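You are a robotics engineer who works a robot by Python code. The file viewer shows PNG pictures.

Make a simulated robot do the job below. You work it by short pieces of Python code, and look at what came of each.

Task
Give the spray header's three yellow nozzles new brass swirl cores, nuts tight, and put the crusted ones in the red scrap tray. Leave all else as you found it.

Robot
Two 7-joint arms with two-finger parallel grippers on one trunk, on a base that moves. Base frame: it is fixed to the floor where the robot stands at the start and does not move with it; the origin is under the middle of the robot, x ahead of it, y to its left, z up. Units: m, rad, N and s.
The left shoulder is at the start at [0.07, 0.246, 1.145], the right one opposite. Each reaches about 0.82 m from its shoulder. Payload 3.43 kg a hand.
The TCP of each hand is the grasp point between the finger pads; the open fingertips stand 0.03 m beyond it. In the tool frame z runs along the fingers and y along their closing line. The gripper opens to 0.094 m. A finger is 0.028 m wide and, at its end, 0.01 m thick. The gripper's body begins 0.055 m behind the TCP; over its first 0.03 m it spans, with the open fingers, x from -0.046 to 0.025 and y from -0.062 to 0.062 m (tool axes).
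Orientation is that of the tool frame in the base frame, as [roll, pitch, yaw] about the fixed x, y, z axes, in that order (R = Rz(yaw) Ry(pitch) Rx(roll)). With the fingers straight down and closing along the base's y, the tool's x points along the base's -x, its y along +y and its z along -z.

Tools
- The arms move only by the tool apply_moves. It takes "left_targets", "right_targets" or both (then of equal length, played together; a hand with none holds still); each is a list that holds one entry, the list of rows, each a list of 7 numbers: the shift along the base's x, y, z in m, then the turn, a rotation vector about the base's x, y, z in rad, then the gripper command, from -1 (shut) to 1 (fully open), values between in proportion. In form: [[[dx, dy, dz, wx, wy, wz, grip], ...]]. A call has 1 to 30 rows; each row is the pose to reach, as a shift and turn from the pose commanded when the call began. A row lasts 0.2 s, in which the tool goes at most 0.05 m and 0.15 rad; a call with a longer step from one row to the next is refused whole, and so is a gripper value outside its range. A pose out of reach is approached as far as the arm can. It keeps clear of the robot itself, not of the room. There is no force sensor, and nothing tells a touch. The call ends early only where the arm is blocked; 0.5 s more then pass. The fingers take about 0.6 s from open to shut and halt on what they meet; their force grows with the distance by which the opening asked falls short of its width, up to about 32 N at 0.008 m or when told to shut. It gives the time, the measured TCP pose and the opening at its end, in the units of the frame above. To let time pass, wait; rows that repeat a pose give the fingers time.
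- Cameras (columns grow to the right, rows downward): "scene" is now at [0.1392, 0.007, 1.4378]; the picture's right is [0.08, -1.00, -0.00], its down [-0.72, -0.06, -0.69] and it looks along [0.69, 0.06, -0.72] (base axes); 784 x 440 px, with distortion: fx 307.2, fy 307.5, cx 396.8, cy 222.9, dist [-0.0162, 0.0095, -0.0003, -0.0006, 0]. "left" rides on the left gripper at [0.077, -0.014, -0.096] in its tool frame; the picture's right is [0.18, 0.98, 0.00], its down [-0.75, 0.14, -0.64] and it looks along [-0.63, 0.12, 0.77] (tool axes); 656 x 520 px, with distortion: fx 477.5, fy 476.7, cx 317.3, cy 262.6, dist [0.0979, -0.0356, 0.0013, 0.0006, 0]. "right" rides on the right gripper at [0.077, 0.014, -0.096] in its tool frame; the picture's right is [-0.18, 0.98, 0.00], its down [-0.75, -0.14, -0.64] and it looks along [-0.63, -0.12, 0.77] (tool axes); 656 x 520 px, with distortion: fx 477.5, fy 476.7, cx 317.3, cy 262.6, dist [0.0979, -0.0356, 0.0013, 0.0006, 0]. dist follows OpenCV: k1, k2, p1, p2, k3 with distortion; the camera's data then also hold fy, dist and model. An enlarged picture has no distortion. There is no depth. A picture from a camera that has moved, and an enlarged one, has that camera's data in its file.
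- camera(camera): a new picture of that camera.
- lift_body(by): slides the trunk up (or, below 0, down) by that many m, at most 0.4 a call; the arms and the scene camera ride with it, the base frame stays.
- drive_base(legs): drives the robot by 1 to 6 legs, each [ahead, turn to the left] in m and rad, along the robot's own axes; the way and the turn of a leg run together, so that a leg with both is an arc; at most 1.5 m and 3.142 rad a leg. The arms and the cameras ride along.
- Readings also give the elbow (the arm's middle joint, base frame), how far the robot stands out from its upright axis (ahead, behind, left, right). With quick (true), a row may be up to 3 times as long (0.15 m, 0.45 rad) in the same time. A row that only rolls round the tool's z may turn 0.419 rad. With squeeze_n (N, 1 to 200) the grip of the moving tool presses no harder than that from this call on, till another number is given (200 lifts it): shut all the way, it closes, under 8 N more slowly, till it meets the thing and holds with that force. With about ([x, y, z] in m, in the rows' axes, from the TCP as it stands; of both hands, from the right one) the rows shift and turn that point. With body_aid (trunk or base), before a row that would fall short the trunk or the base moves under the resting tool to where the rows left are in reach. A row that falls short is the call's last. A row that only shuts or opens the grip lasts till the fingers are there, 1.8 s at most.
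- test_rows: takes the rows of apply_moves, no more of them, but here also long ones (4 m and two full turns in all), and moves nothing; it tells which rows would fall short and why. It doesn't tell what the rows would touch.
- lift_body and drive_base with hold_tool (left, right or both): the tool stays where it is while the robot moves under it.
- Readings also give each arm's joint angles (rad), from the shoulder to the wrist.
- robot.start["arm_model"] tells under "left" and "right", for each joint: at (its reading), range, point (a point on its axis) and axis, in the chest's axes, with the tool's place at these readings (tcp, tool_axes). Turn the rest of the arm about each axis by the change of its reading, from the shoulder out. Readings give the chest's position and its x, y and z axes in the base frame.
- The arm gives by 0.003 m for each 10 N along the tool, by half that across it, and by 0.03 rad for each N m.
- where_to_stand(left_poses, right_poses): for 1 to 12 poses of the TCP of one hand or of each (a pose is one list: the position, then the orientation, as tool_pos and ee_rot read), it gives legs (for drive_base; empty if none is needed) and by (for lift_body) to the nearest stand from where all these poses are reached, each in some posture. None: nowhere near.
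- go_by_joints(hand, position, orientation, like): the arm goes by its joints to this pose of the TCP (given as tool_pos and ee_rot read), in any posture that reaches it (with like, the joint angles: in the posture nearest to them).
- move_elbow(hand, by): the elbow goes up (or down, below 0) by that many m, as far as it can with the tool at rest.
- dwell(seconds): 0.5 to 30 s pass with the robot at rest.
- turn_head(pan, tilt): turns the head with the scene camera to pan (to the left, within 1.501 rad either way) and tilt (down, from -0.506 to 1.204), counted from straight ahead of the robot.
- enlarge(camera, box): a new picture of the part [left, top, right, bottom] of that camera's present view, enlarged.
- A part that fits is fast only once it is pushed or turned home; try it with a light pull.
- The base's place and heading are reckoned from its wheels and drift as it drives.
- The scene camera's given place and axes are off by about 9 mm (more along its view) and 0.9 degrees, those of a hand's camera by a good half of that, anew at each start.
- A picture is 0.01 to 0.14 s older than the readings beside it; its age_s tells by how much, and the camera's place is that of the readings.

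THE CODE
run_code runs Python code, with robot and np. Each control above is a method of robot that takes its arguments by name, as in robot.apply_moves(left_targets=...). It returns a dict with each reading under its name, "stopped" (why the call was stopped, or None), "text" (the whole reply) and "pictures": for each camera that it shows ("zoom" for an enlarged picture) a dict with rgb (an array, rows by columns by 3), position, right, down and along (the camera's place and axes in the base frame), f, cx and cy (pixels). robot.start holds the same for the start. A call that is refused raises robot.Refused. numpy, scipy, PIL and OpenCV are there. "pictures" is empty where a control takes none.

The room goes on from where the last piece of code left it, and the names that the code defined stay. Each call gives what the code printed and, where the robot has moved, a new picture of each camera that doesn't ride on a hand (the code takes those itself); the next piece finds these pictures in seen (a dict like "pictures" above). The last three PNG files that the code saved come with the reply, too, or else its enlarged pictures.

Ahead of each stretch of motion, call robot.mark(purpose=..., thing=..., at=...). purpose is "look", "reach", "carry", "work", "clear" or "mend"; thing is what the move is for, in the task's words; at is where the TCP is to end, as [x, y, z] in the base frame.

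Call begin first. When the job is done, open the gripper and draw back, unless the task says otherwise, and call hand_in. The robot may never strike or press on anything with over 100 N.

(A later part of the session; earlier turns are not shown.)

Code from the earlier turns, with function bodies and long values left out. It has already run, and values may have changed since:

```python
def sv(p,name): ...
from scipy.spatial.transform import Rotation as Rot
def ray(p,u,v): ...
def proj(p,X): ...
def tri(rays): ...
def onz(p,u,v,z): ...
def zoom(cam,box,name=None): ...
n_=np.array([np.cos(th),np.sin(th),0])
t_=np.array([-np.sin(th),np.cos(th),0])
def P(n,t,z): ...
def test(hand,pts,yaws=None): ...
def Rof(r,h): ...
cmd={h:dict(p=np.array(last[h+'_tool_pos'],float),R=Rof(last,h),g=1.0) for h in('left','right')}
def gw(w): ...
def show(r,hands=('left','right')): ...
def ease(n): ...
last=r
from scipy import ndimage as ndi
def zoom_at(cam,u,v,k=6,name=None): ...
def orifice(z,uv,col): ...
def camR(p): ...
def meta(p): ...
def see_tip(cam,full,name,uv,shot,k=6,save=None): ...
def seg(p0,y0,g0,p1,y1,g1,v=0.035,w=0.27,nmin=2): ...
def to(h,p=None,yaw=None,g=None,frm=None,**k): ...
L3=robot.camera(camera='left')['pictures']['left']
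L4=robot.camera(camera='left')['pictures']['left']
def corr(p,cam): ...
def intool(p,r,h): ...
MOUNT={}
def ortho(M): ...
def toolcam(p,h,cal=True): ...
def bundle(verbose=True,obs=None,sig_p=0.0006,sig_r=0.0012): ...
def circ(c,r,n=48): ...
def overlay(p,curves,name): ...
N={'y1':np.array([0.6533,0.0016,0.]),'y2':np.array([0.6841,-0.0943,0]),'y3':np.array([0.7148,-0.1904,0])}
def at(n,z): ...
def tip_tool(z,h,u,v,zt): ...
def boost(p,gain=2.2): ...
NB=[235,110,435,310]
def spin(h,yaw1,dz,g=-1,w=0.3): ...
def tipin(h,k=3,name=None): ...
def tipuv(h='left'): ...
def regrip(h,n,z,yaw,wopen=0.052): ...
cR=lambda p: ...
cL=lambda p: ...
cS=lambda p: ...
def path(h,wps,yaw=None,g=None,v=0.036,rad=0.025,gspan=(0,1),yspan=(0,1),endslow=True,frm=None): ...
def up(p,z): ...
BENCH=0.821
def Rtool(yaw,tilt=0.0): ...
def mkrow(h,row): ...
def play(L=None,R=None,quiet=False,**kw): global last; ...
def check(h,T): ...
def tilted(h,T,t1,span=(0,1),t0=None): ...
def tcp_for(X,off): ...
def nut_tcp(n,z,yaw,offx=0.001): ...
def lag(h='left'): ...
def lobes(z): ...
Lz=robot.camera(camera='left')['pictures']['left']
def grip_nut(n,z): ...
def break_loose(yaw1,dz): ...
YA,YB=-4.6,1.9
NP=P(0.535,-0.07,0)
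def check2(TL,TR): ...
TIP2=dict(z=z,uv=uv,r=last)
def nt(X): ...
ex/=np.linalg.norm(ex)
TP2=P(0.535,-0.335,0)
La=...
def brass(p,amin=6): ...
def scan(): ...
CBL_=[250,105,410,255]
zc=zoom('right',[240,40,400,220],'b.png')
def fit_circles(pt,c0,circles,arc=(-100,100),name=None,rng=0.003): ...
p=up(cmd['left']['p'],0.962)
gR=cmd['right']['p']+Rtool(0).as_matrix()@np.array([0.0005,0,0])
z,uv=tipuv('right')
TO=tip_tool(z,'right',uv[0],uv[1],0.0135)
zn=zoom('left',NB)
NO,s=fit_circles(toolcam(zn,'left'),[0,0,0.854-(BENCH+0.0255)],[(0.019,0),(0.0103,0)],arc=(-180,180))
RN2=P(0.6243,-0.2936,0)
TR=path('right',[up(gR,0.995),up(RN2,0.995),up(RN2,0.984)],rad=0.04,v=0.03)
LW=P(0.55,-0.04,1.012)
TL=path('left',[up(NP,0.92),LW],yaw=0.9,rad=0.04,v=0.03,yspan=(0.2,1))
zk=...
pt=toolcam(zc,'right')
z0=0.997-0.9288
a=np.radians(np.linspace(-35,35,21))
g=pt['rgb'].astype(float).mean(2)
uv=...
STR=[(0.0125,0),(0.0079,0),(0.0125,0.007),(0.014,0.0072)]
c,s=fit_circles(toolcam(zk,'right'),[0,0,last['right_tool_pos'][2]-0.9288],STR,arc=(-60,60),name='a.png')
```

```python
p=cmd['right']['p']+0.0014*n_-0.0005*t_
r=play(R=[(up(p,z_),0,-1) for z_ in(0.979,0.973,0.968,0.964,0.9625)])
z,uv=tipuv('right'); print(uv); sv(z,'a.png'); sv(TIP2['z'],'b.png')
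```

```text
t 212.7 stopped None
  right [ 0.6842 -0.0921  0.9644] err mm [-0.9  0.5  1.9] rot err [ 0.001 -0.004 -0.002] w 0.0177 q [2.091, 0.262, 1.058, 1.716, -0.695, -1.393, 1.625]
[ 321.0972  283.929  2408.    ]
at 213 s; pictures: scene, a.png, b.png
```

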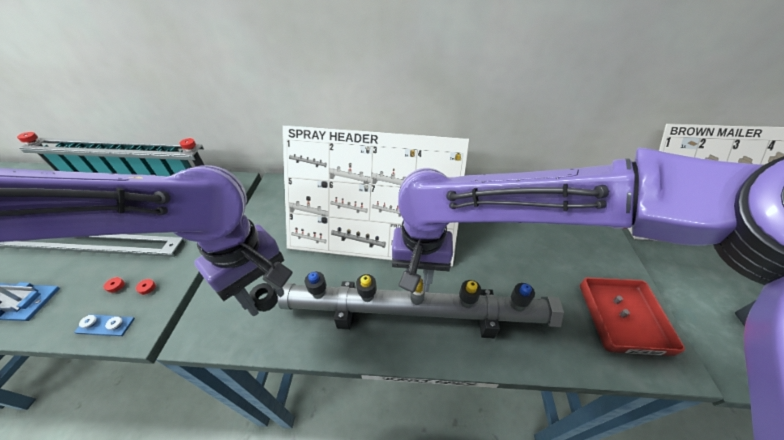

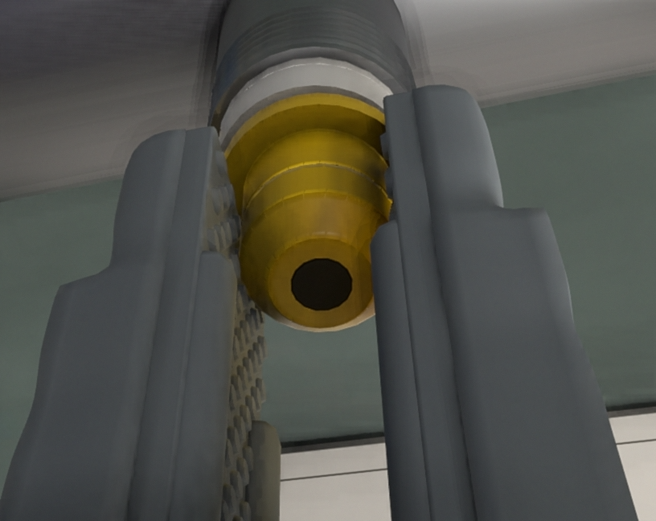

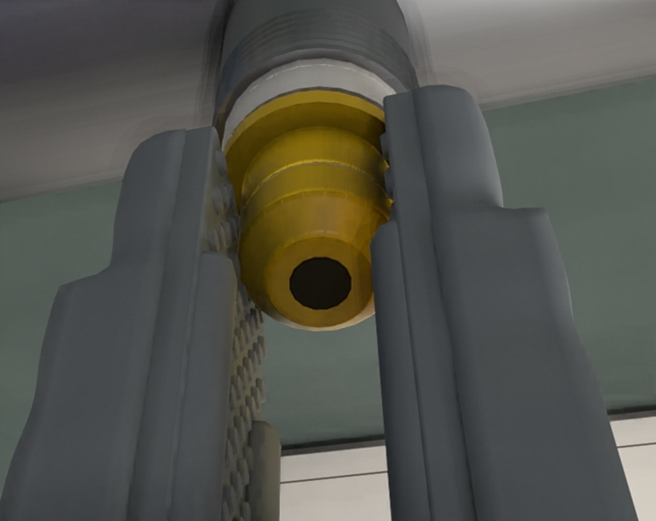

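```python
p=up(cmd['right']['p']-0.0007*n_,0.9635)
robot.mark(purpose='clear',thing='tip of the second yellow nozzle',at=list(up(p,1.02)))
r=play(R=[(p,0,-1),(p,0,gw(0.026)),(p,0,gw(0.038))])
z,uv=tipuv('right'); print(uv); sv(z,'a.png')
zoom('scene',[370,255,470,315],'c.png')
```

```text
t 213.8 stopped None
  right [ 0.6853 -0.0918  0.9637] err mm [0.8 1.  0.2] rot err [-0.001 -0.002 -0.002] w 0.0379 q [2.091, 0.26, 1.056, 1.719, -0.693, -1.391, 1.625]
[ 320.6272  292.4074 2393.    ]
at 214 s; pictures: scene, a.png, c.png
```

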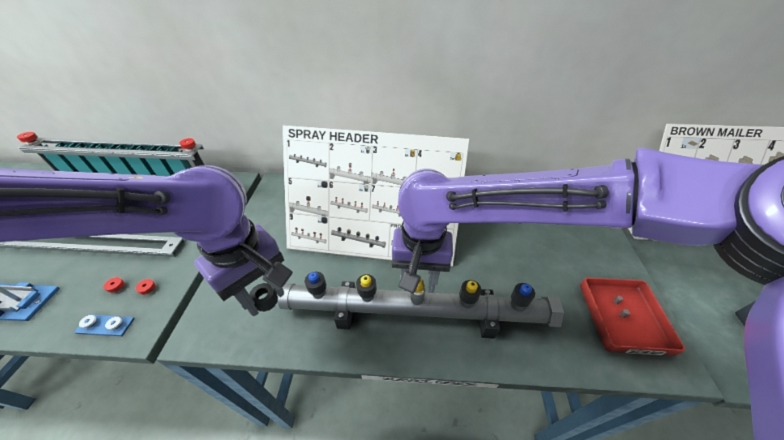

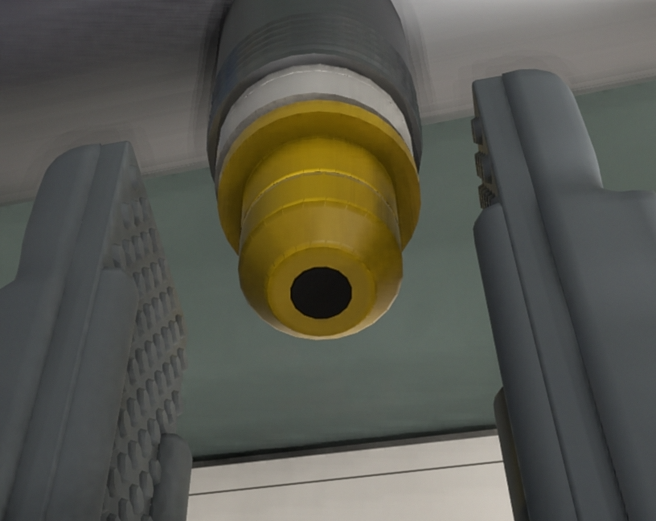

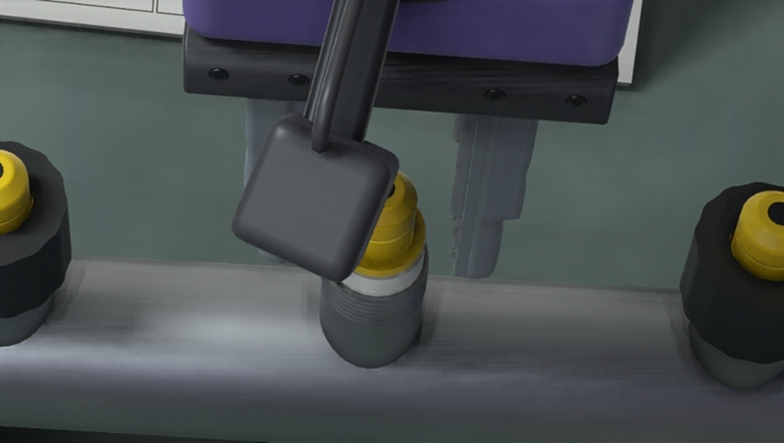

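```python
p=cmd['right']['p'].copy()
RW=P(0.58,-0.62,1.03)
TR=path('right',[up(p,1.02),RW],g=gw(0.04),rad=0.03,v=0.04)
N['y2']=np.array([0.6843,-0.0921,0])
robot.mark(purpose='carry',thing='nut of the second yellow nozzle',at=list(at('y2',0.948)))
TL=path('left',[at('y2',1.012),at('y2',0.991)],yaw=YB,rad=0.02,v=0.03)
TL=[(cmd['left']['p'],cmd['left']['yaw'],-1)]*3+TL
print(len(TL),len(TR),min(np.linalg.norm(TL[min(i,len(TL)-1)][0]-TR[min(i,len(TR)-1)][0]) for i in range(20)))
if check2(TL,TR):
    r=play(L=TL,R=TR)
    zl=zoom('left',[235,30,435,230]); sv(zl,'b.png')
    c,s=fit_circles(toolcam(zl,'left'),[0,0,last['left_tool_pos'][2]-0.9288],[(0.0125,0),(0.0125,0.007),(0.014,0.0072)],arc=(-60,60),name='a.png'); print(c,s,NO)
```

```text
14 11 0.26656346782734314
t 217.2 stopped None
  left [ 0.682  -0.0913  0.9915] err mm [-2.3  0.8  0.5] rot err [-0.003  0.002 -0.001] w 0.0367 q [2.571, -0.178, 0.602, 1.672, 0.059, -1.07, 2.927]
  right [ 0.7398 -0.4156  1.0297] err mm [ 0.4  1.6 -0.3] rot err [ 0.004 -0.001  0.002] w 0.04 q [2.513, 1.337, 0.803, 2.087, -0.679, -1.972, 1.321]
[ 0.0012 -0.0018] 2.529073139677648 [-0.      0.0001]
at 217 s; pictures: scene, b.png, a.png
```

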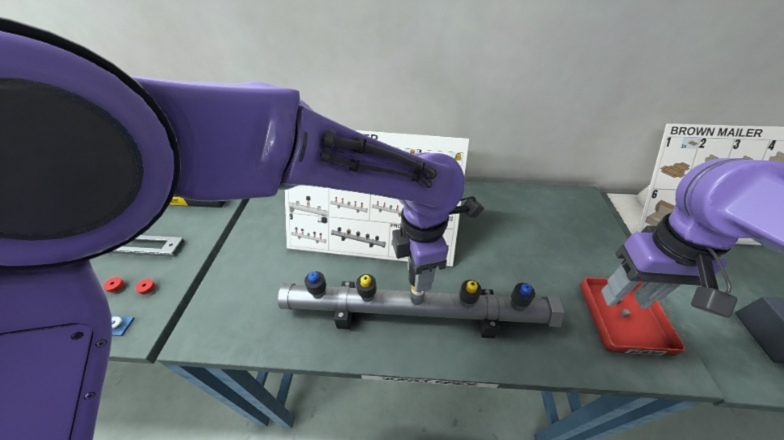

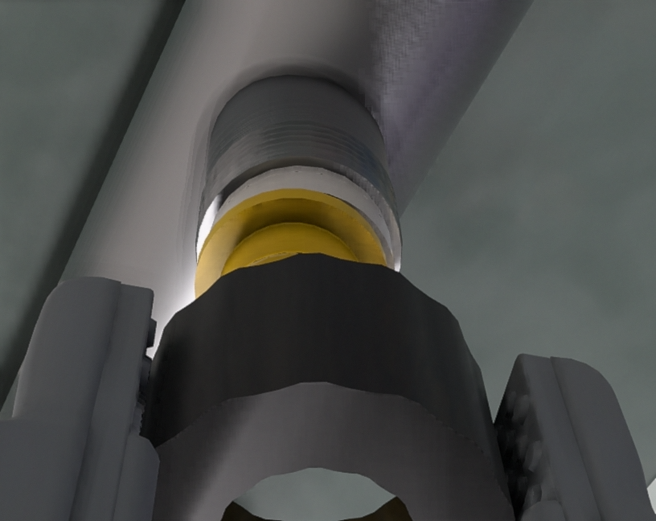

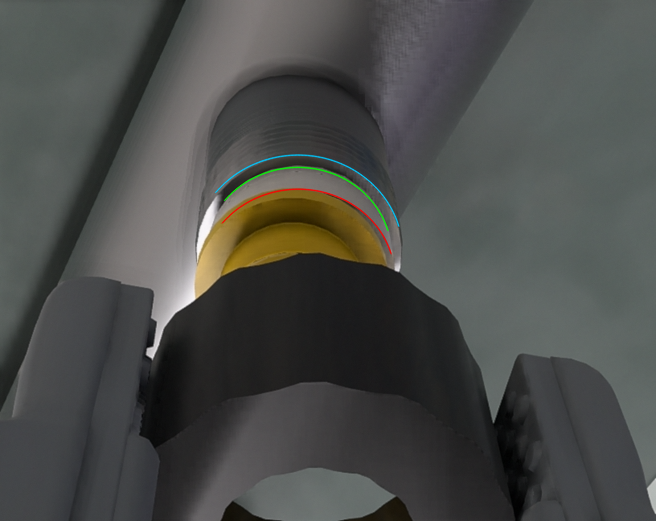

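```python
p=cmd['left']['p']+Rtool(YB).as_matrix()@np.array([c[0]-NO[0],c[1]-NO[1],0])*0.85
r=play(L=[(up(p,z_),YB,-1) for z_ in(0.985,0.976,0.968)])
zl=zoom('left',[235,30,435,230])
c,s=fit_circles(toolcam(zl,'left'),[0,0,last['left_tool_pos'][2]-0.9288],[(0.0125,0.007),(0.014,0.0072),(0.014,0.0085)],arc=(-50,50),name='b.png'); print(c,s)
if np.linalg.norm(c-NO)<0.0016:
    p=p+Rtool(YB).as_matrix()@np.array([c[0]-NO[0],c[1]-NO[1],0])*0.5
    r=play(L=[(up(p,z_),YB,-1) for z_ in(0.961,0.955,0.950,0.9465)])
    z,uv=tipuv(); print(uv); sv(boost(z,1.5),'a.png')
```

```text
t 218.2 stopped None
  left [ 0.6856 -0.0927  0.9705] err mm [-0.6 -0.7  2.5] rot err [-0.003  0.001 -0.003] w 0.0367 q [2.531, -0.208, 0.581, 1.67, 0.042, -1.009, 2.906]
[ 0.0007 -0.0006] 1.5128248177995072
t 219.4 stopped None
  left [ 0.685  -0.0921  0.9485] err mm [-1.8 -0.   2. ] rot err [-0.001  0.002 -0.003] w 0.0367 q [2.487, -0.223, 0.569, 1.67, 0.009, -0.958, 2.902]
[ 311.8597  405.6059 3179.    ]
at 219 s; pictures: scene, b.png, a.png
```

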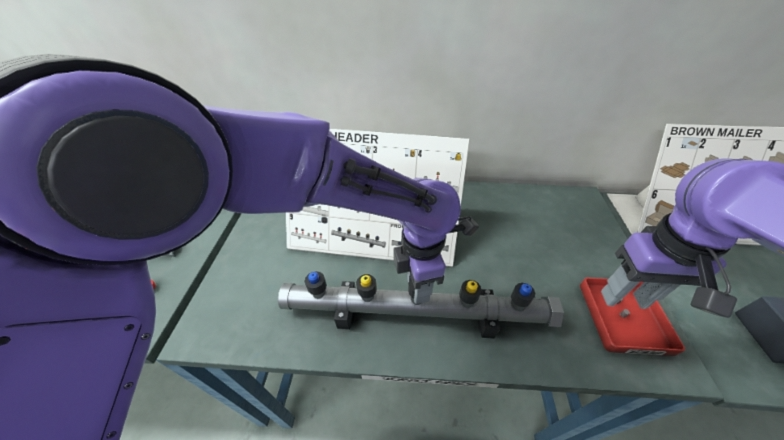

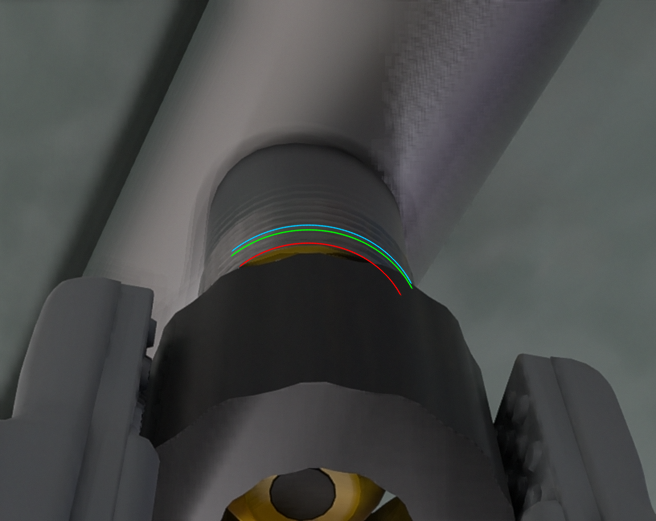

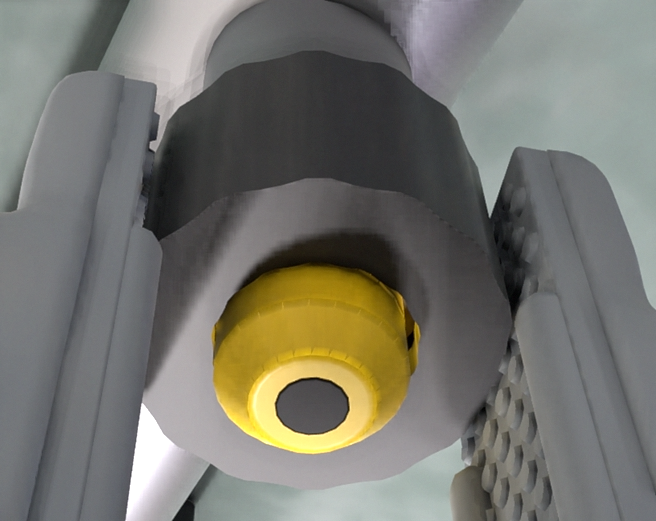

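```python
robot.mark(purpose='work',thing='nut of the second yellow nozzle',at=list(at('y2',0.942)))
N['y2']=np.array([0.6848,-0.0921,0])
def first_stroke(n,yaw1,dz):
    T=spin('left',yaw1,dz,w=0.33); d=cmd['left']['p']-at(n,cmd['left']['p'][2])
    return [(at(n,p[2])+d*(1-(i+1)/len(T)),y,g) for i,(p,y,g) in enumerate(T)]
v0=uv[1]
r=play(L=first_stroke('y2',YA,-0.0018))
z,uv=tipuv(); print(uv,uv[1]-v0); sv(boost(z,1.5),'a.png')
assert uv[1]-v0>9
r=regrip('left','y2',0.9458,YB)
r=play(L=[(cmd['left']['p'],cmd['left']['yaw'],-1)],quiet=True)
z,uv=tipuv(); print(uv); v0=uv[1]
r=play(L=spin('left',YA,-0.0024,w=0.34))
z,uv=tipuv(); print(uv,uv[1]-v0); sv(boost(z,1.5),'b.png')
```

```text
t 224.1 stopped None
  left [ 0.6857 -0.0927  0.9474] err mm [ 0.9 -0.6  2.7] rot err [-0.     0.001  0.003] w 0.0366 q [1.468, 0.319, 1.672, 1.674, -0.986, -2.025, -2.576]
[ 310.9908  420.7928 3263.    ] 15.186977788750596
t 229.0 stopped None
  left [ 0.6833 -0.0926  0.9458] err mm [-1.5 -0.5  0. ] rot err [-0.    -0.005 -0.001] w 0.0518 q [2.485, -0.22, 0.574, 1.682, -0.014, -0.941, 2.916]
[ 313.2505  416.8034 3341.    ]
t 234.6 stopped None
  left [ 0.6846 -0.0915  0.9437] err mm [-0.2  0.6  0.3] rot err [ 0.005 -0.001  0.004] w 0.0365 q [1.452, 0.319, 1.674, 1.676, -1.004, -2.026, -2.574]
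[ 312.9253  433.949  3413.    ] 17.145666169100252
at 235 s; pictures: scene, a.png, b.png
```

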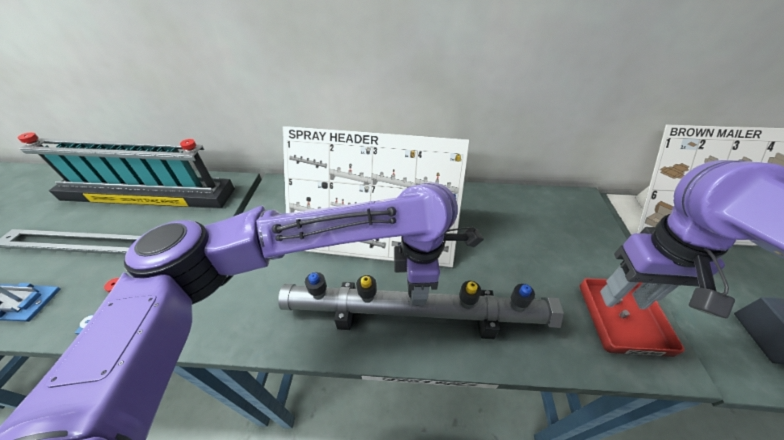

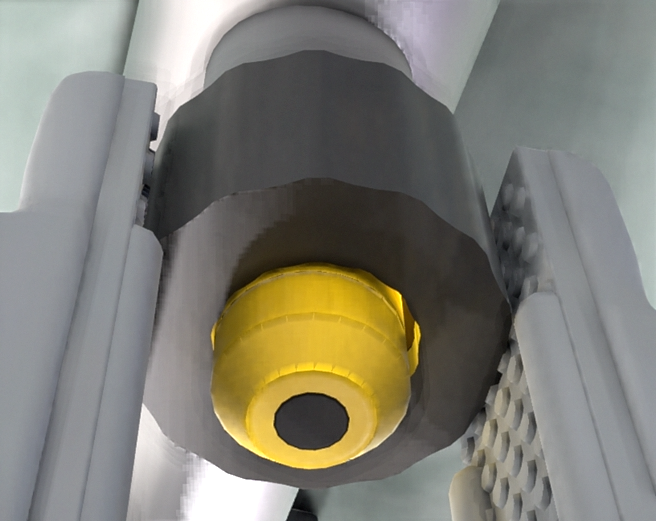

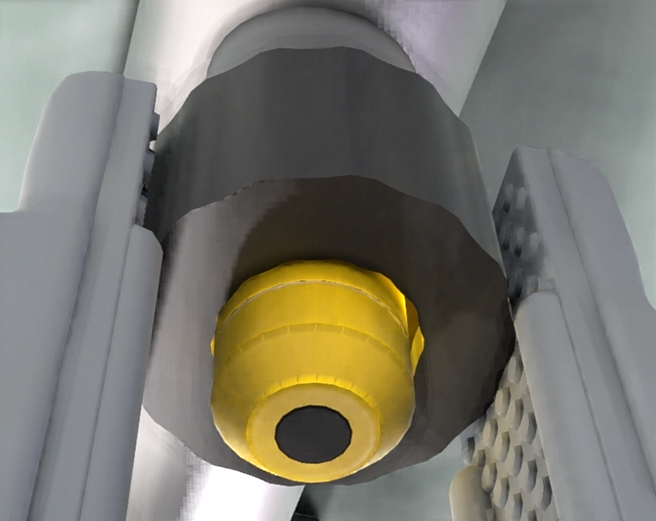

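```python
r=regrip('left','y2',0.9437,YB)
r=play(L=[(cmd['left']['p'],cmd['left']['yaw'],-1)],quiet=True)
z,uv=tipuv(); print(uv); v0=uv[1]; sv(boost(z,1.5),'a.png')
T=spin('left',-3.85,-0.002,w=0.34); pe=T[-1][0]
T+=[(pe,-4.0,-1),(pe,-4.12,-1),(pe,-4.2,-1)]
r=play(L=T)
z,uv=tipuv(); print(uv,uv[1]-v0,lag()); sv(boost(z,1.5),'b.png')
```

```text
t 239.5 stopped None
  left [ 0.6848 -0.0924  0.9441] err mm [ 0.  -0.3  0.4] rot err [0.001 0.002 0.004] w 0.0516 q [2.471, -0.215, 0.579, 1.676, -0.03, -0.949, 2.936]
[ 311.8958  435.4568 3319.    ]
t 245.0 stopped None
  left [ 0.6847 -0.0912  0.9427] err mm [-0.1  0.9  1. ] rot err [ 0.005 -0.002  0.014] w 0.0367 q [1.532, 0.323, 1.599, 1.676, -0.977, -1.941, -2.204]
[ 313.0251  448.1197 3424.    ] 12.662978905086277 0.013902724675647538
at 245 s; pictures: scene, a.png, b.png
```

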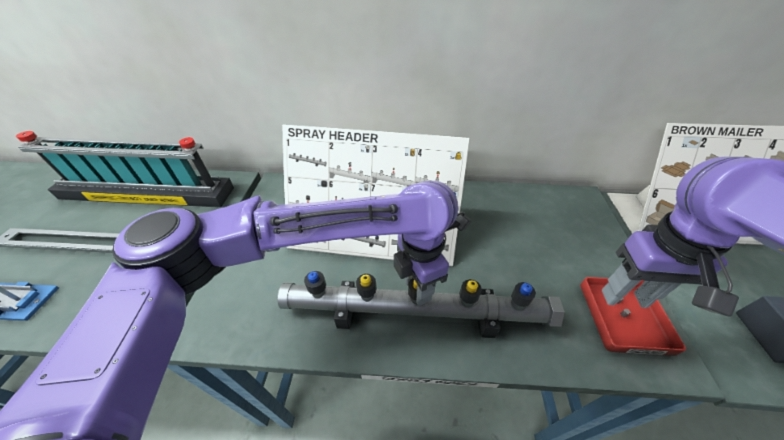

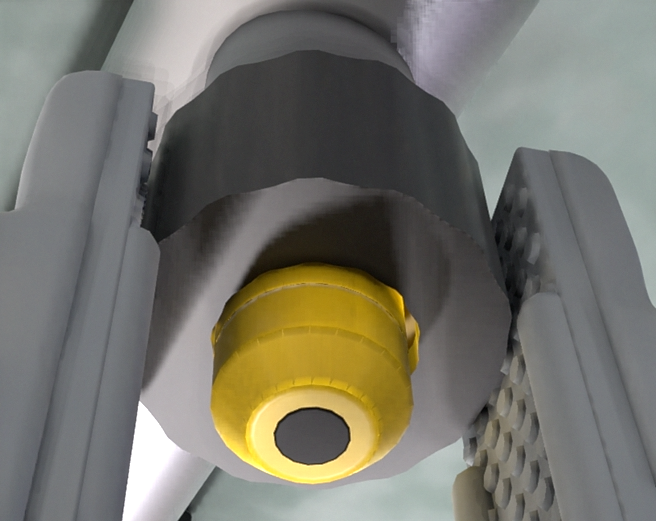

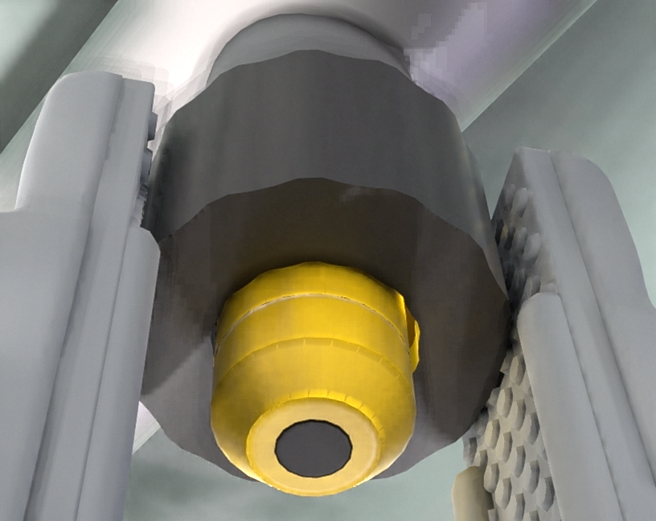

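```python
for i in range(2):
    r=play(L=[(cmd['left']['p'],cmd['left']['yaw']-a,-1) for a in(0.06,0.12)],quiet=True)
    z,uv=tipuv(); print(cmd['left']['yaw'],uv,lag(),last['left_gripper_width']); sv(boost(z,1.5),'abc'[i]+'.png')
```

```text
-4.32 [ 314.6847  438.4799 3524.    ] 0.01590731844953002 0.0367
-4.44 [ 313.1258  445.0167 3474.    ] 0.010905537442512603 0.0369
at 247 s; pictures: scene, a.png, b.png
```

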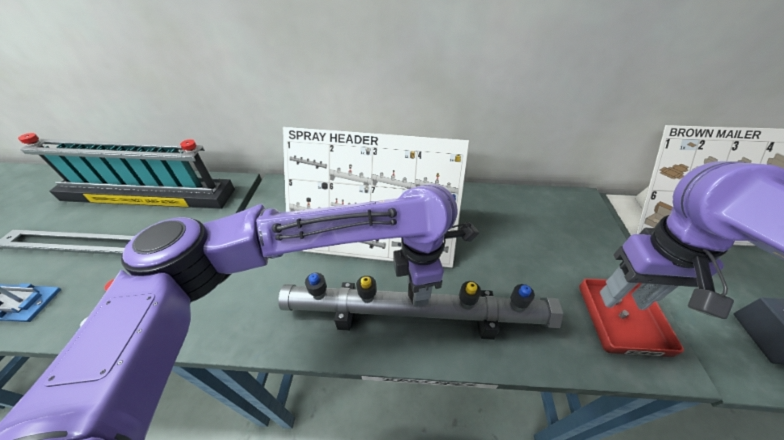

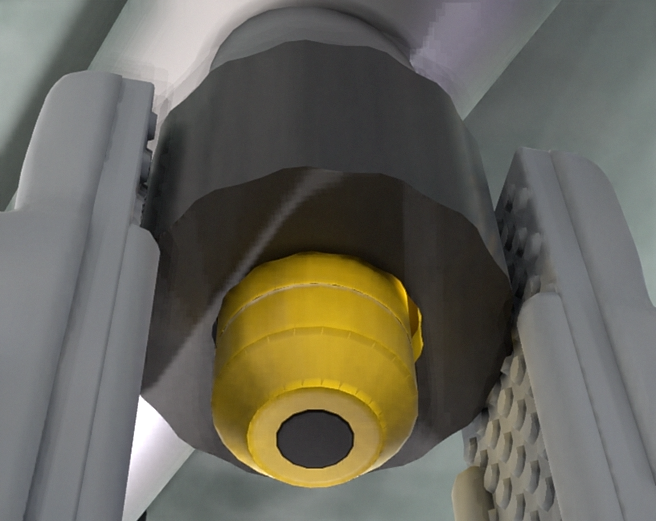

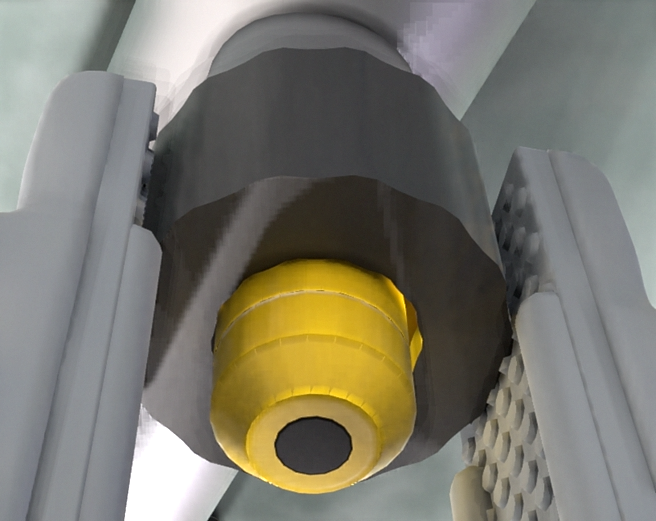

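```python
robot.mark(purpose='clear',thing='nut of the second yellow nozzle',at=list(at('y2',1.01)))
p=cmd['left']['p'].copy(); y=cmd['left']['yaw']
r=play(L=[(p,y,gw(0.054))],quiet=True)
T=path('left',[at('y2',1.012)],v=0.025)
r=play(L=T)
robot.mark(purpose='look',thing='third new brass swirl core',at=list(at('y2',1.012)))
r=robot.turn_head(pan=-0.95,tilt=0.6); SR=r['pictures']['scene']; sv(SR,'a.png')
full=scan()
```

```text
t 249.3 stopped None
  left [ 0.683  -0.0927  1.0128] err mm [-1.8 -0.6  0.8] rot err [ 0.002 -0.004 -0.   ] w 0.0536 q [1.639, 0.316, 1.669, 1.662, -0.794, -2.079, -2.382]
Traceback (most recent call last):
  File "code88", line 7, in <module>
    r=robot.turn_head(pan=-0.95,tilt=0.6); SR=r['pictures']['scene']; sv(SR,'a.png')
                                              ~~~~~~~~~~~~~^^^^^^^^^
KeyError: 'scene'
at 251 s; pictures: scene
```

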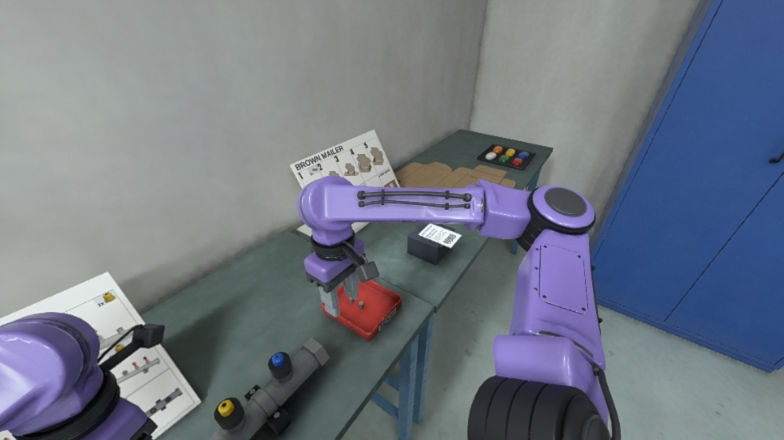

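```python
full=scan()
zoom('scene',[390,120,570,220],'a.png'); zoom('scene',[270,200,490,330],'b.png')
r=robot.turn_head(pan=1.05,tilt=0.6)
full=scan()
```

```text
(108, 294, 167, array([ 1.2271, -0.3783]))
(108, 297, 556, array([ 1.2152, -0.3755]))
(118, 347, 254, array([ 1.0187, -0.3335]))
(226, 407, 1507, array([ 0.6992, -0.4006]))
(510, 151, 248, array([ 0.6777, -2.0301]))
(509, 153, 372, array([ 0.6733, -2.0133]))
(512, 151, 103, array([ 0.669 , -2.0419]))
(512, 152, 160, array([ 0.6645, -2.0244]))
(5, 141, 1579, array([-0.7952,  2.4297]))
(7, 148, 766, array([-0.7439,  2.2785]))
(279, 140, 24, array([0.5722, 1.6767]))
(282, 143, 26, array([0.5724, 1.6174]))
(284, 146, 26, array([0.5726, 1.559 ]))
(287, 149, 28, array([0.5732, 1.5015]))
(282, 143, 21, array([0.5713, 1.611 ]))
(284, 146, 28, array([0.5721, 1.5577]))
(287, 150, 24, array([0.5725, 1.4978]))
(445, 212, 2911, array([0.9311, 0.56  ]))
(609, 367, 25, array([ 0.8513, -0.1168]))
(619, 379, 26, array([ 0.845 , -0.1426]))
(631, 391, 29, array([ 0.8393, -0.1683]))
(602, 437, 214, array([ 0.7086, -0.1854]))
at 253 s; pictures: scene, a.png, b.png
```

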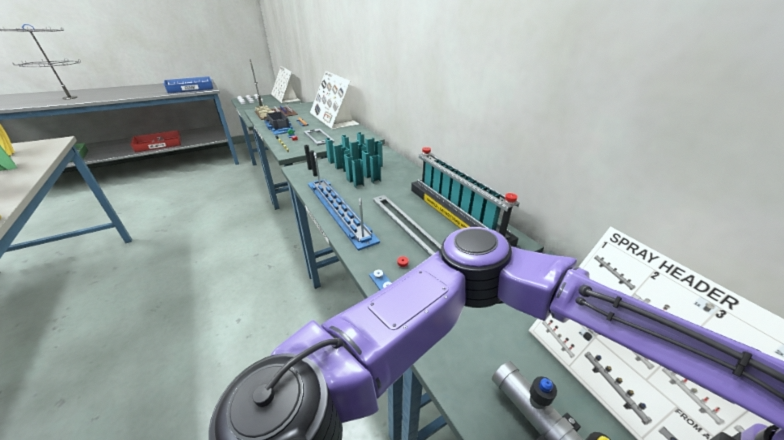

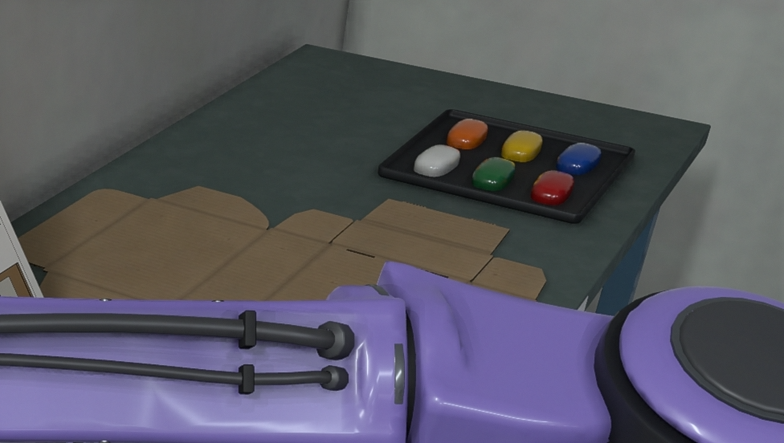

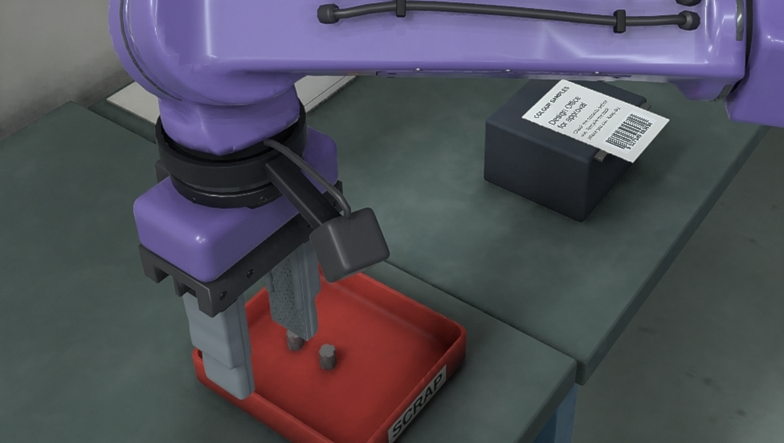

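```python
zoom('scene',[235,90,345,170],'a.png'); zoom('scene',[0,60,250,200],'b.png'); zoom('scene',[280,125,520,290],'c.png')
```

```text
at 253 s; pictures: a.png, b.png, c.png
```

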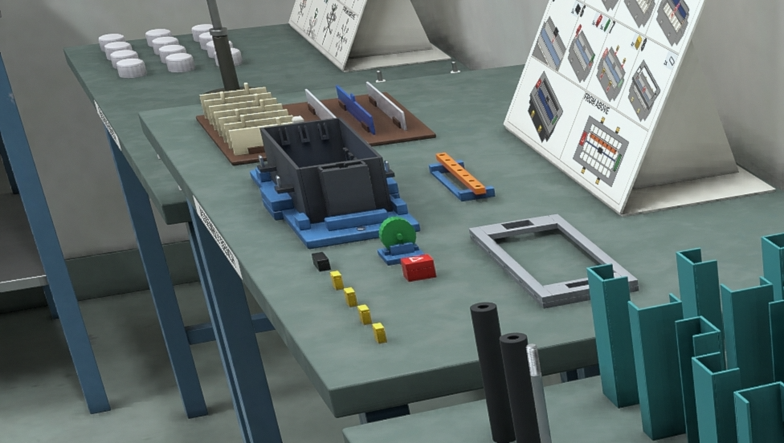

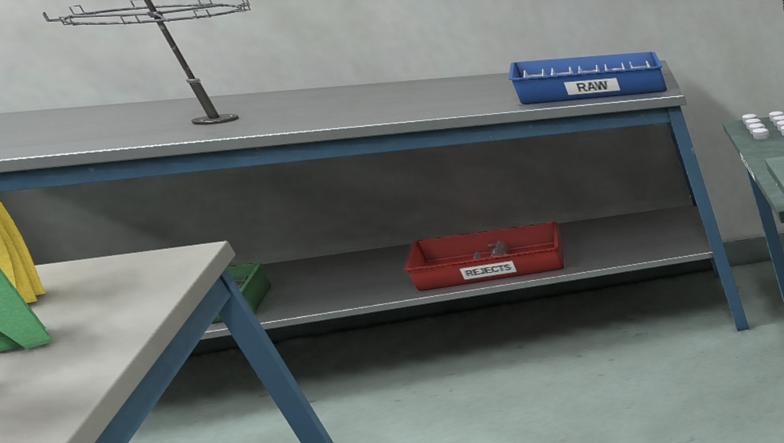

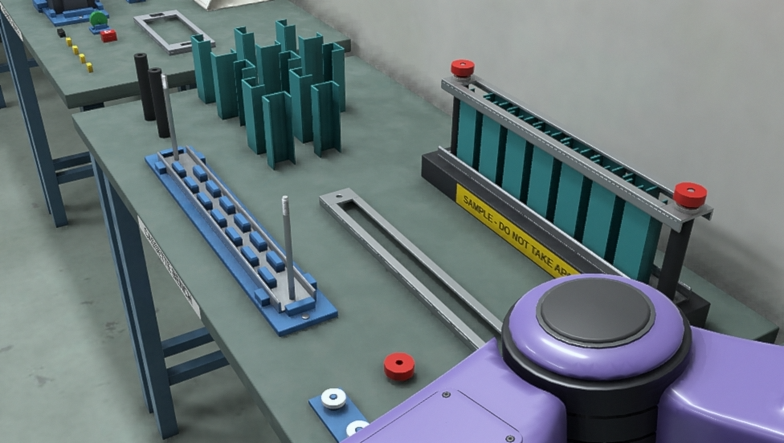

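```python
from scipy.spatial.transform import Slerp
def V(a): return a[0]*n_+a[1]*t_+np.array([0,0,a[2]])
def rows_gen(h,T):
    return [[float(x) for x in (np.array(p)-cmd[h]['p'])]+[float(x) for x in (R*cmd[h]['R'].inv()).as_rotvec()]+[float(g)] for p,R,g in T]
def playg(h,T,quiet=False,**kw):
    global last
    n=len(T); nc=int(np.ceil(n/30)); cuts=np.linspace(0,n,nc+1).round().astype(int)
    for a,b in zip(cuts[:-1],cuts[1:]):
        r=robot.apply_moves(**{h+'_targets':[rows_gen(h,T[a:b])]},**kw); last=r
        p,R,g=T[b-1]; cmd[h].update(p=np.array(p,float),R=R,g=float(g))
        if r['stopped']: show(r,[h]); raise RuntimeError(r['text'])
    if not quiet: show(r,[h])
    return r
def checkg(h,T):
    idx=np.unique(np.linspace(0,len(T)-1,min(len(T),30)).round().astype(int))
    t=robot.test_rows(**{h+'_targets':[rows_gen(h,[T[i] for i in idx])]})['text']; ok='every row' in t
    if not ok: print(t)
    return ok
def pathg(h,wps,R1,g=None,v=0.036,rad=0.04,rspan=(0,1),frm=None):
    p0,R0,g0=frm if frm is not None else (cmd[h]['p'],cmd[h]['R'],cmd[h]['g'])
    ang=(R1*R0.inv()).magnitude()
    T=path(h,wps,yaw=ang,g=g,v=v,rad=rad,yspan=rspan,frm=(p0,0.0,g0))
    sl=Slerp([0,1],Rot.concatenate([R0,R1]))
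    return [(p,sl(float(np.clip(y/ang,0,1))) if ang>1e-6 else R1,gg) for p,y,gg in T]
zt_=V((0.55,0.35,-0.76)); zt_/=np.linalg.norm(zt_)
cam=P(0.89,-0.59,1.12); v=P(0.99,-0.2,0.82)-cam; v/=np.linalg.norm(v)
xt=-(v-(v@zt_)*zt_); xt/=np.linalg.norm(xt); RLk=Rot.from_matrix(np.stack([xt,np.cross(zt_,xt),zt_],1))
pl=cam-RLk.as_matrix()@MOUNT['right'][0]; print(nt(pl),np.degrees(np.arccos(v@zt_)))
def hand_pts(p,R,w=0.094):
    f=w/2+0.012
    loc=[(x,y,0.03) for x in(-.014,.014) for y in(-f,f)]+[(x,y,z) for x in(-.046,.025) for y in(-.062,.062) for z in(-.055,-.085,-0.12)]+[(0.1,y,z) for y in(-.035,.035) for z in(-.075,-.12)]
    return np.array(p)+R.apply(loc)
T=pathg('right',[pl],RLk,g=1.0)
print(len(T),'max t',max((hand_pts(p,R)@t_).max() for p,R,g in T[len(T)//2:]),'min z',min(hand_pts(p,R)[:,2].min() for p,R,g in T))
if checkg('right',T):
    robot.turn_head(pan=0.0,tilt=0.8)
    robot.mark(purpose='look',thing='third new brass swirl core',at=list(pl))
    r=playg('right',T)
    RL=robot.camera(camera='right')['pictures']['right']; sv(RL,'a.png'); print(brass(RL))
```

```text
[ 0.9162 -0.4842  1.0612] 33.445108938183104
22 max t -0.44241666800715657 min z 0.9953115205283181
t 259.9 stopped None
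  right [ 1.0168 -0.186   1.0611] err mm [-2.5  0.7 -0.1] rot err [-0.003  0.003 -0.004] w 0.0929 q [1.749, 0.541, 1.454, 0.965, -1.004, -1.101, -1.375]
[(np.float64(333.35869565217394), np.float64(225.15217391304347), np.int64(92))]
at 260 s; pictures: scene, a.png
```

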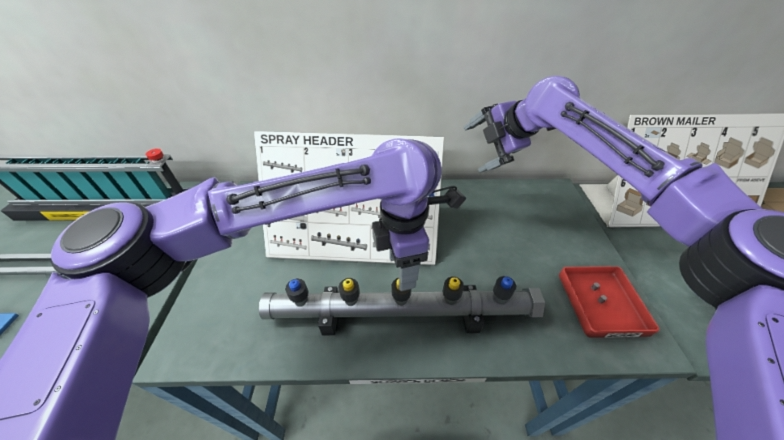

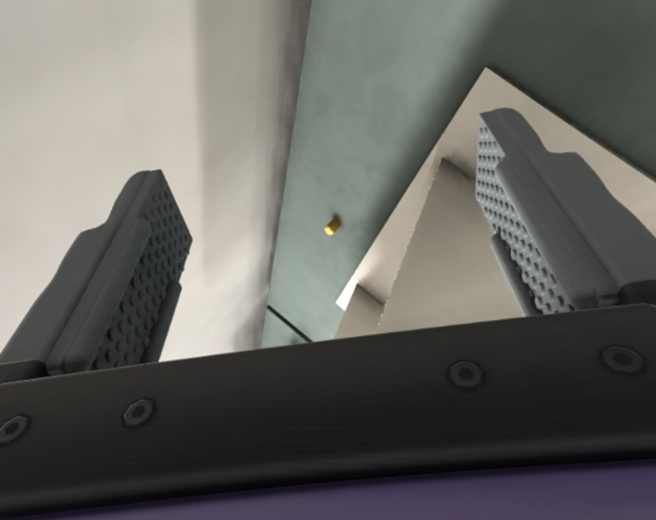

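```python
z3=zoom_at('right',333,225,6,'a.png')
zo=zoom('right',[240,50,560,350],'b.png')
Rc_=cR(RL)
for nme,uv,zz in (('core top',(330.5,230),0.838),('plate back right',(486,67),0.824),('plate back left',(336,303),0.824),('strut R back',(442,158),0.826),('strut L back',(358,285),0.826),('plate right edge',(650,182),0.824),('bench back',(311,5),0.821),('bench back L',(268,306),0.821)):
    print(nme,nt(onz(Rc_,*uv,zz)))
print('La plate back left',nt(onz(cL(La),386,377,0.824)),'wall',nt(onz(cL(La),620,412,0.821)))
```

```text
core top [ 1.0093 -0.1381  0.838 ]
plate back right [ 0.9448 -0.391   0.824 ]
plate back left [0.9717 0.031  0.824 ]
strut R back [ 0.9399 -0.3082  0.826 ]
strut L back [ 0.9542 -0.055   0.826 ]
plate right edge [ 0.8208 -0.3817  0.824 ]
bench back [ 1.0925 -0.3555  0.821 ]
bench back L [1.0899 0.2284 0.821 ]
La plate back left [0.973  0.0255 0.824 ] wall [1.0915 0.1494 0.821 ]
at 260 s; pictures: a.png, b.png
```

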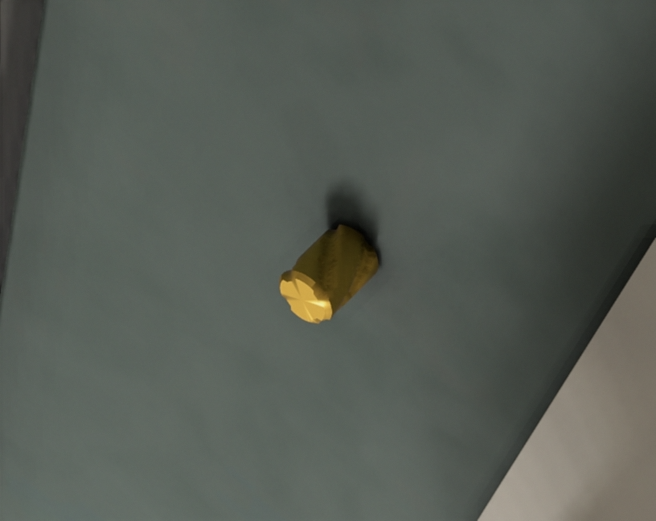

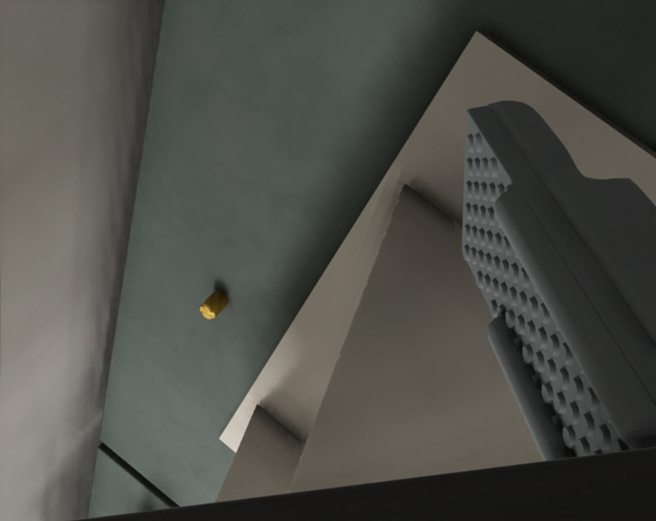

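```python
AM=robot.start['arm_model']
def fk_chest(h,q):
    m=AM[h]; R=np.eye(3); t=np.zeros(3); pts=[]; axs=[]
    for i in range(7):
        p=np.array(m['point'][i]); a=np.array(m['axis'][i]); a=a/np.linalg.norm(a)
        pts.append(R@p+t); axs.append(R@a)
        th_=q[i]-m['at'][i]; K=np.array([[0,-a[2],a[1]],[a[2],0,-a[0]],[-a[1],a[0],0]]); Ri=np.eye(3)+np.sin(th_)*K+(1-np.cos(th_))*K@K
        t=R@(p-Ri@p)+t; R=R@Ri
    return np.array(pts),np.array(axs),R@np.array(m['tcp'])+t,R@np.array(m['tool_axes']).T
def chest_of(r): return np.array(r['chest position']),np.array(r['chest axes']).T
def fk(h,q,ch):
    pts,axs,p,R=fk_chest(h,q); c,Rc=ch
    return pts@Rc.T+c,axs@Rc.T,Rc@p+c,Rc@R
for h in('left','right'):
    pts,axs,p,R=fk(h,last[h+'_joint angles'],chest_of(last)); print(h,p,last[h+'_tool_pos'],pts[3],last[h+'_elbow'])
def sph(p,c,r):
    d=c-p['position']; d/=np.linalg.norm(d); a=np.cross(d,[0,0,1.]); a/=np.linalg.norm(a); b=np.cross(d,a); s=np.linspace(0,2*np.pi,40)
    return c+r*(np.outer(np.cos(s),a)+np.outer(np.sin(s),b))
zz=cS(zoom('scene',[440,50,784,260]))
pts,axs,p,R=fk('right',last['right_joint angles'],chest_of(last))
overlay(zz,[np.array([pts[1],pts[3],pts[5],p]),sph(zz,pts[5],0.05),sph(zz,pts[3],0.06),sph(zz,pts[5]+axs[4]*0.1*np.sign(axs[4]@(pts[3]-pts[5])),0.04),sph(zz,pts[4],0.04),sph(zz,pts[6],0.04)],'a.png')
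zz=cS(zoom('scene',[150,110,490,320]))
pts,axs,p,R=fk('left',last['left_joint angles'],chest_of(last))
overlay(zz,[np.array([pts[1],pts[3],pts[5],p]),sph(zz,pts[5],0.05),sph(zz,pts[3],0.06),sph(zz,pts[5]+axs[4]*0.1*np.sign(axs[4]@(pts[3]-pts[5])),0.04),sph(zz,pts[4],0.04),sph(zz,pts[6],0.04)],'b.png')
C3=onz(cR(z3),305,297,0.838); print('core',C3,nt(C3))
SRb=onz(Rc_,442,158,0.826)
o,d=ray(Rc_,378,330); s=((SRb-o)@ex)/(d@ex); print('strut edge',nt(o+d*s))
o,d=ray(Rc_,410,243); s=((SRb-o)@ex)/(d@ex); print('strut edge',nt(o+d*s))
sv(Lz,'c.png')
```

```text
left [ 0.6834 -0.0906  1.0115] [0.6833, -0.0927, 1.0125] [0.4965 0.1849 1.1609] [0.4969, 0.1802, 1.1594]
right [ 1.0181 -0.1832  1.062 ] [1.0168, -0.186, 1.0611] [ 0.6657 -0.4718  1.18  ] [0.6643, -0.4738, 1.1801]
core [1.005  0.1754 0.838 ] [ 1.0113 -0.1345  0.838 ]
strut edge [ 0.892  -0.3048  0.9832]
strut edge [ 0.9136 -0.3064  0.9124]
at 260 s; pictures: a.png, b.png, c.png
```

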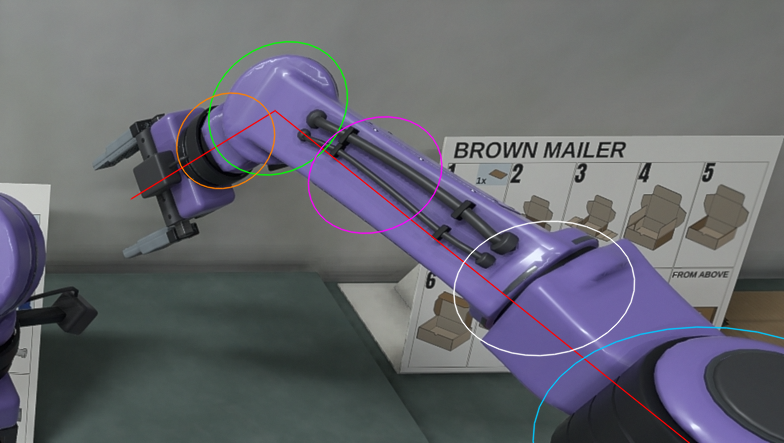

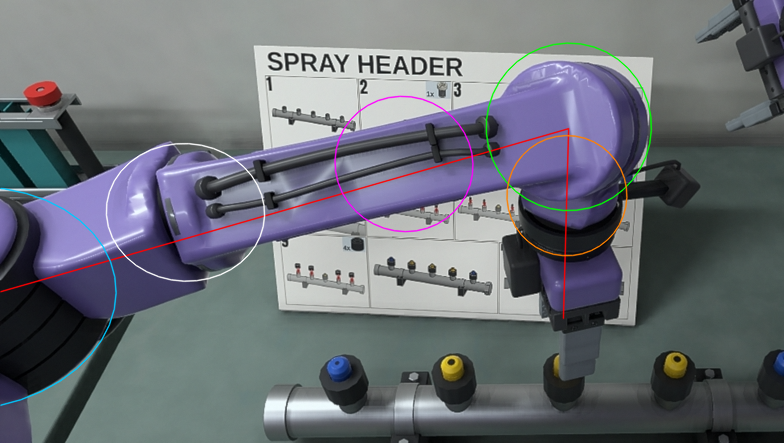

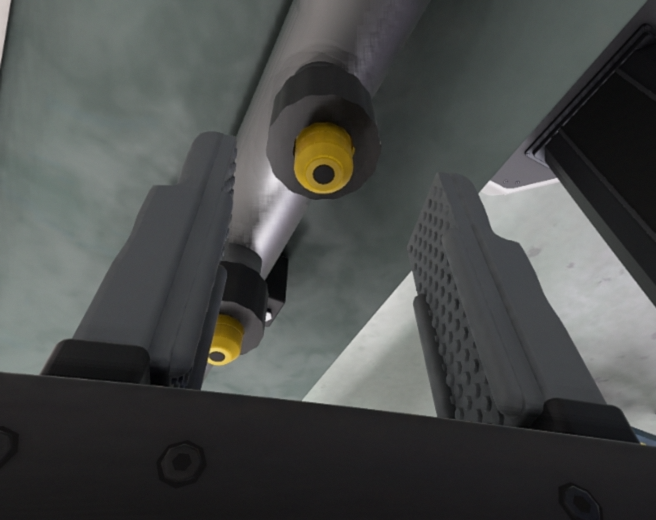

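```python
Lb=robot.camera(camera='left')['pictures']['left']
def robot_frame_pts(P_): 
    return np.array([0.247,-0.2098,0])+Rot.from_euler('z',0.287).apply(P_)
cur=[]
for x in(0.0,0.1,0.2,0.3):
    cur.append(robot_frame_pts(np.array([[x,y,0.0] for y in np.linspace(-0.3,0.3,20)])))
q=boost(cL(Lb),1.6); overlay(q,cur,'a.png')
overlay(boost(cL(L3),1.6),cur,'b.png'); overlay(boost(cL(L4),1.6),cur,'c.png')
```

```text
at 260 s; pictures: a.png, b.png, c.png
```

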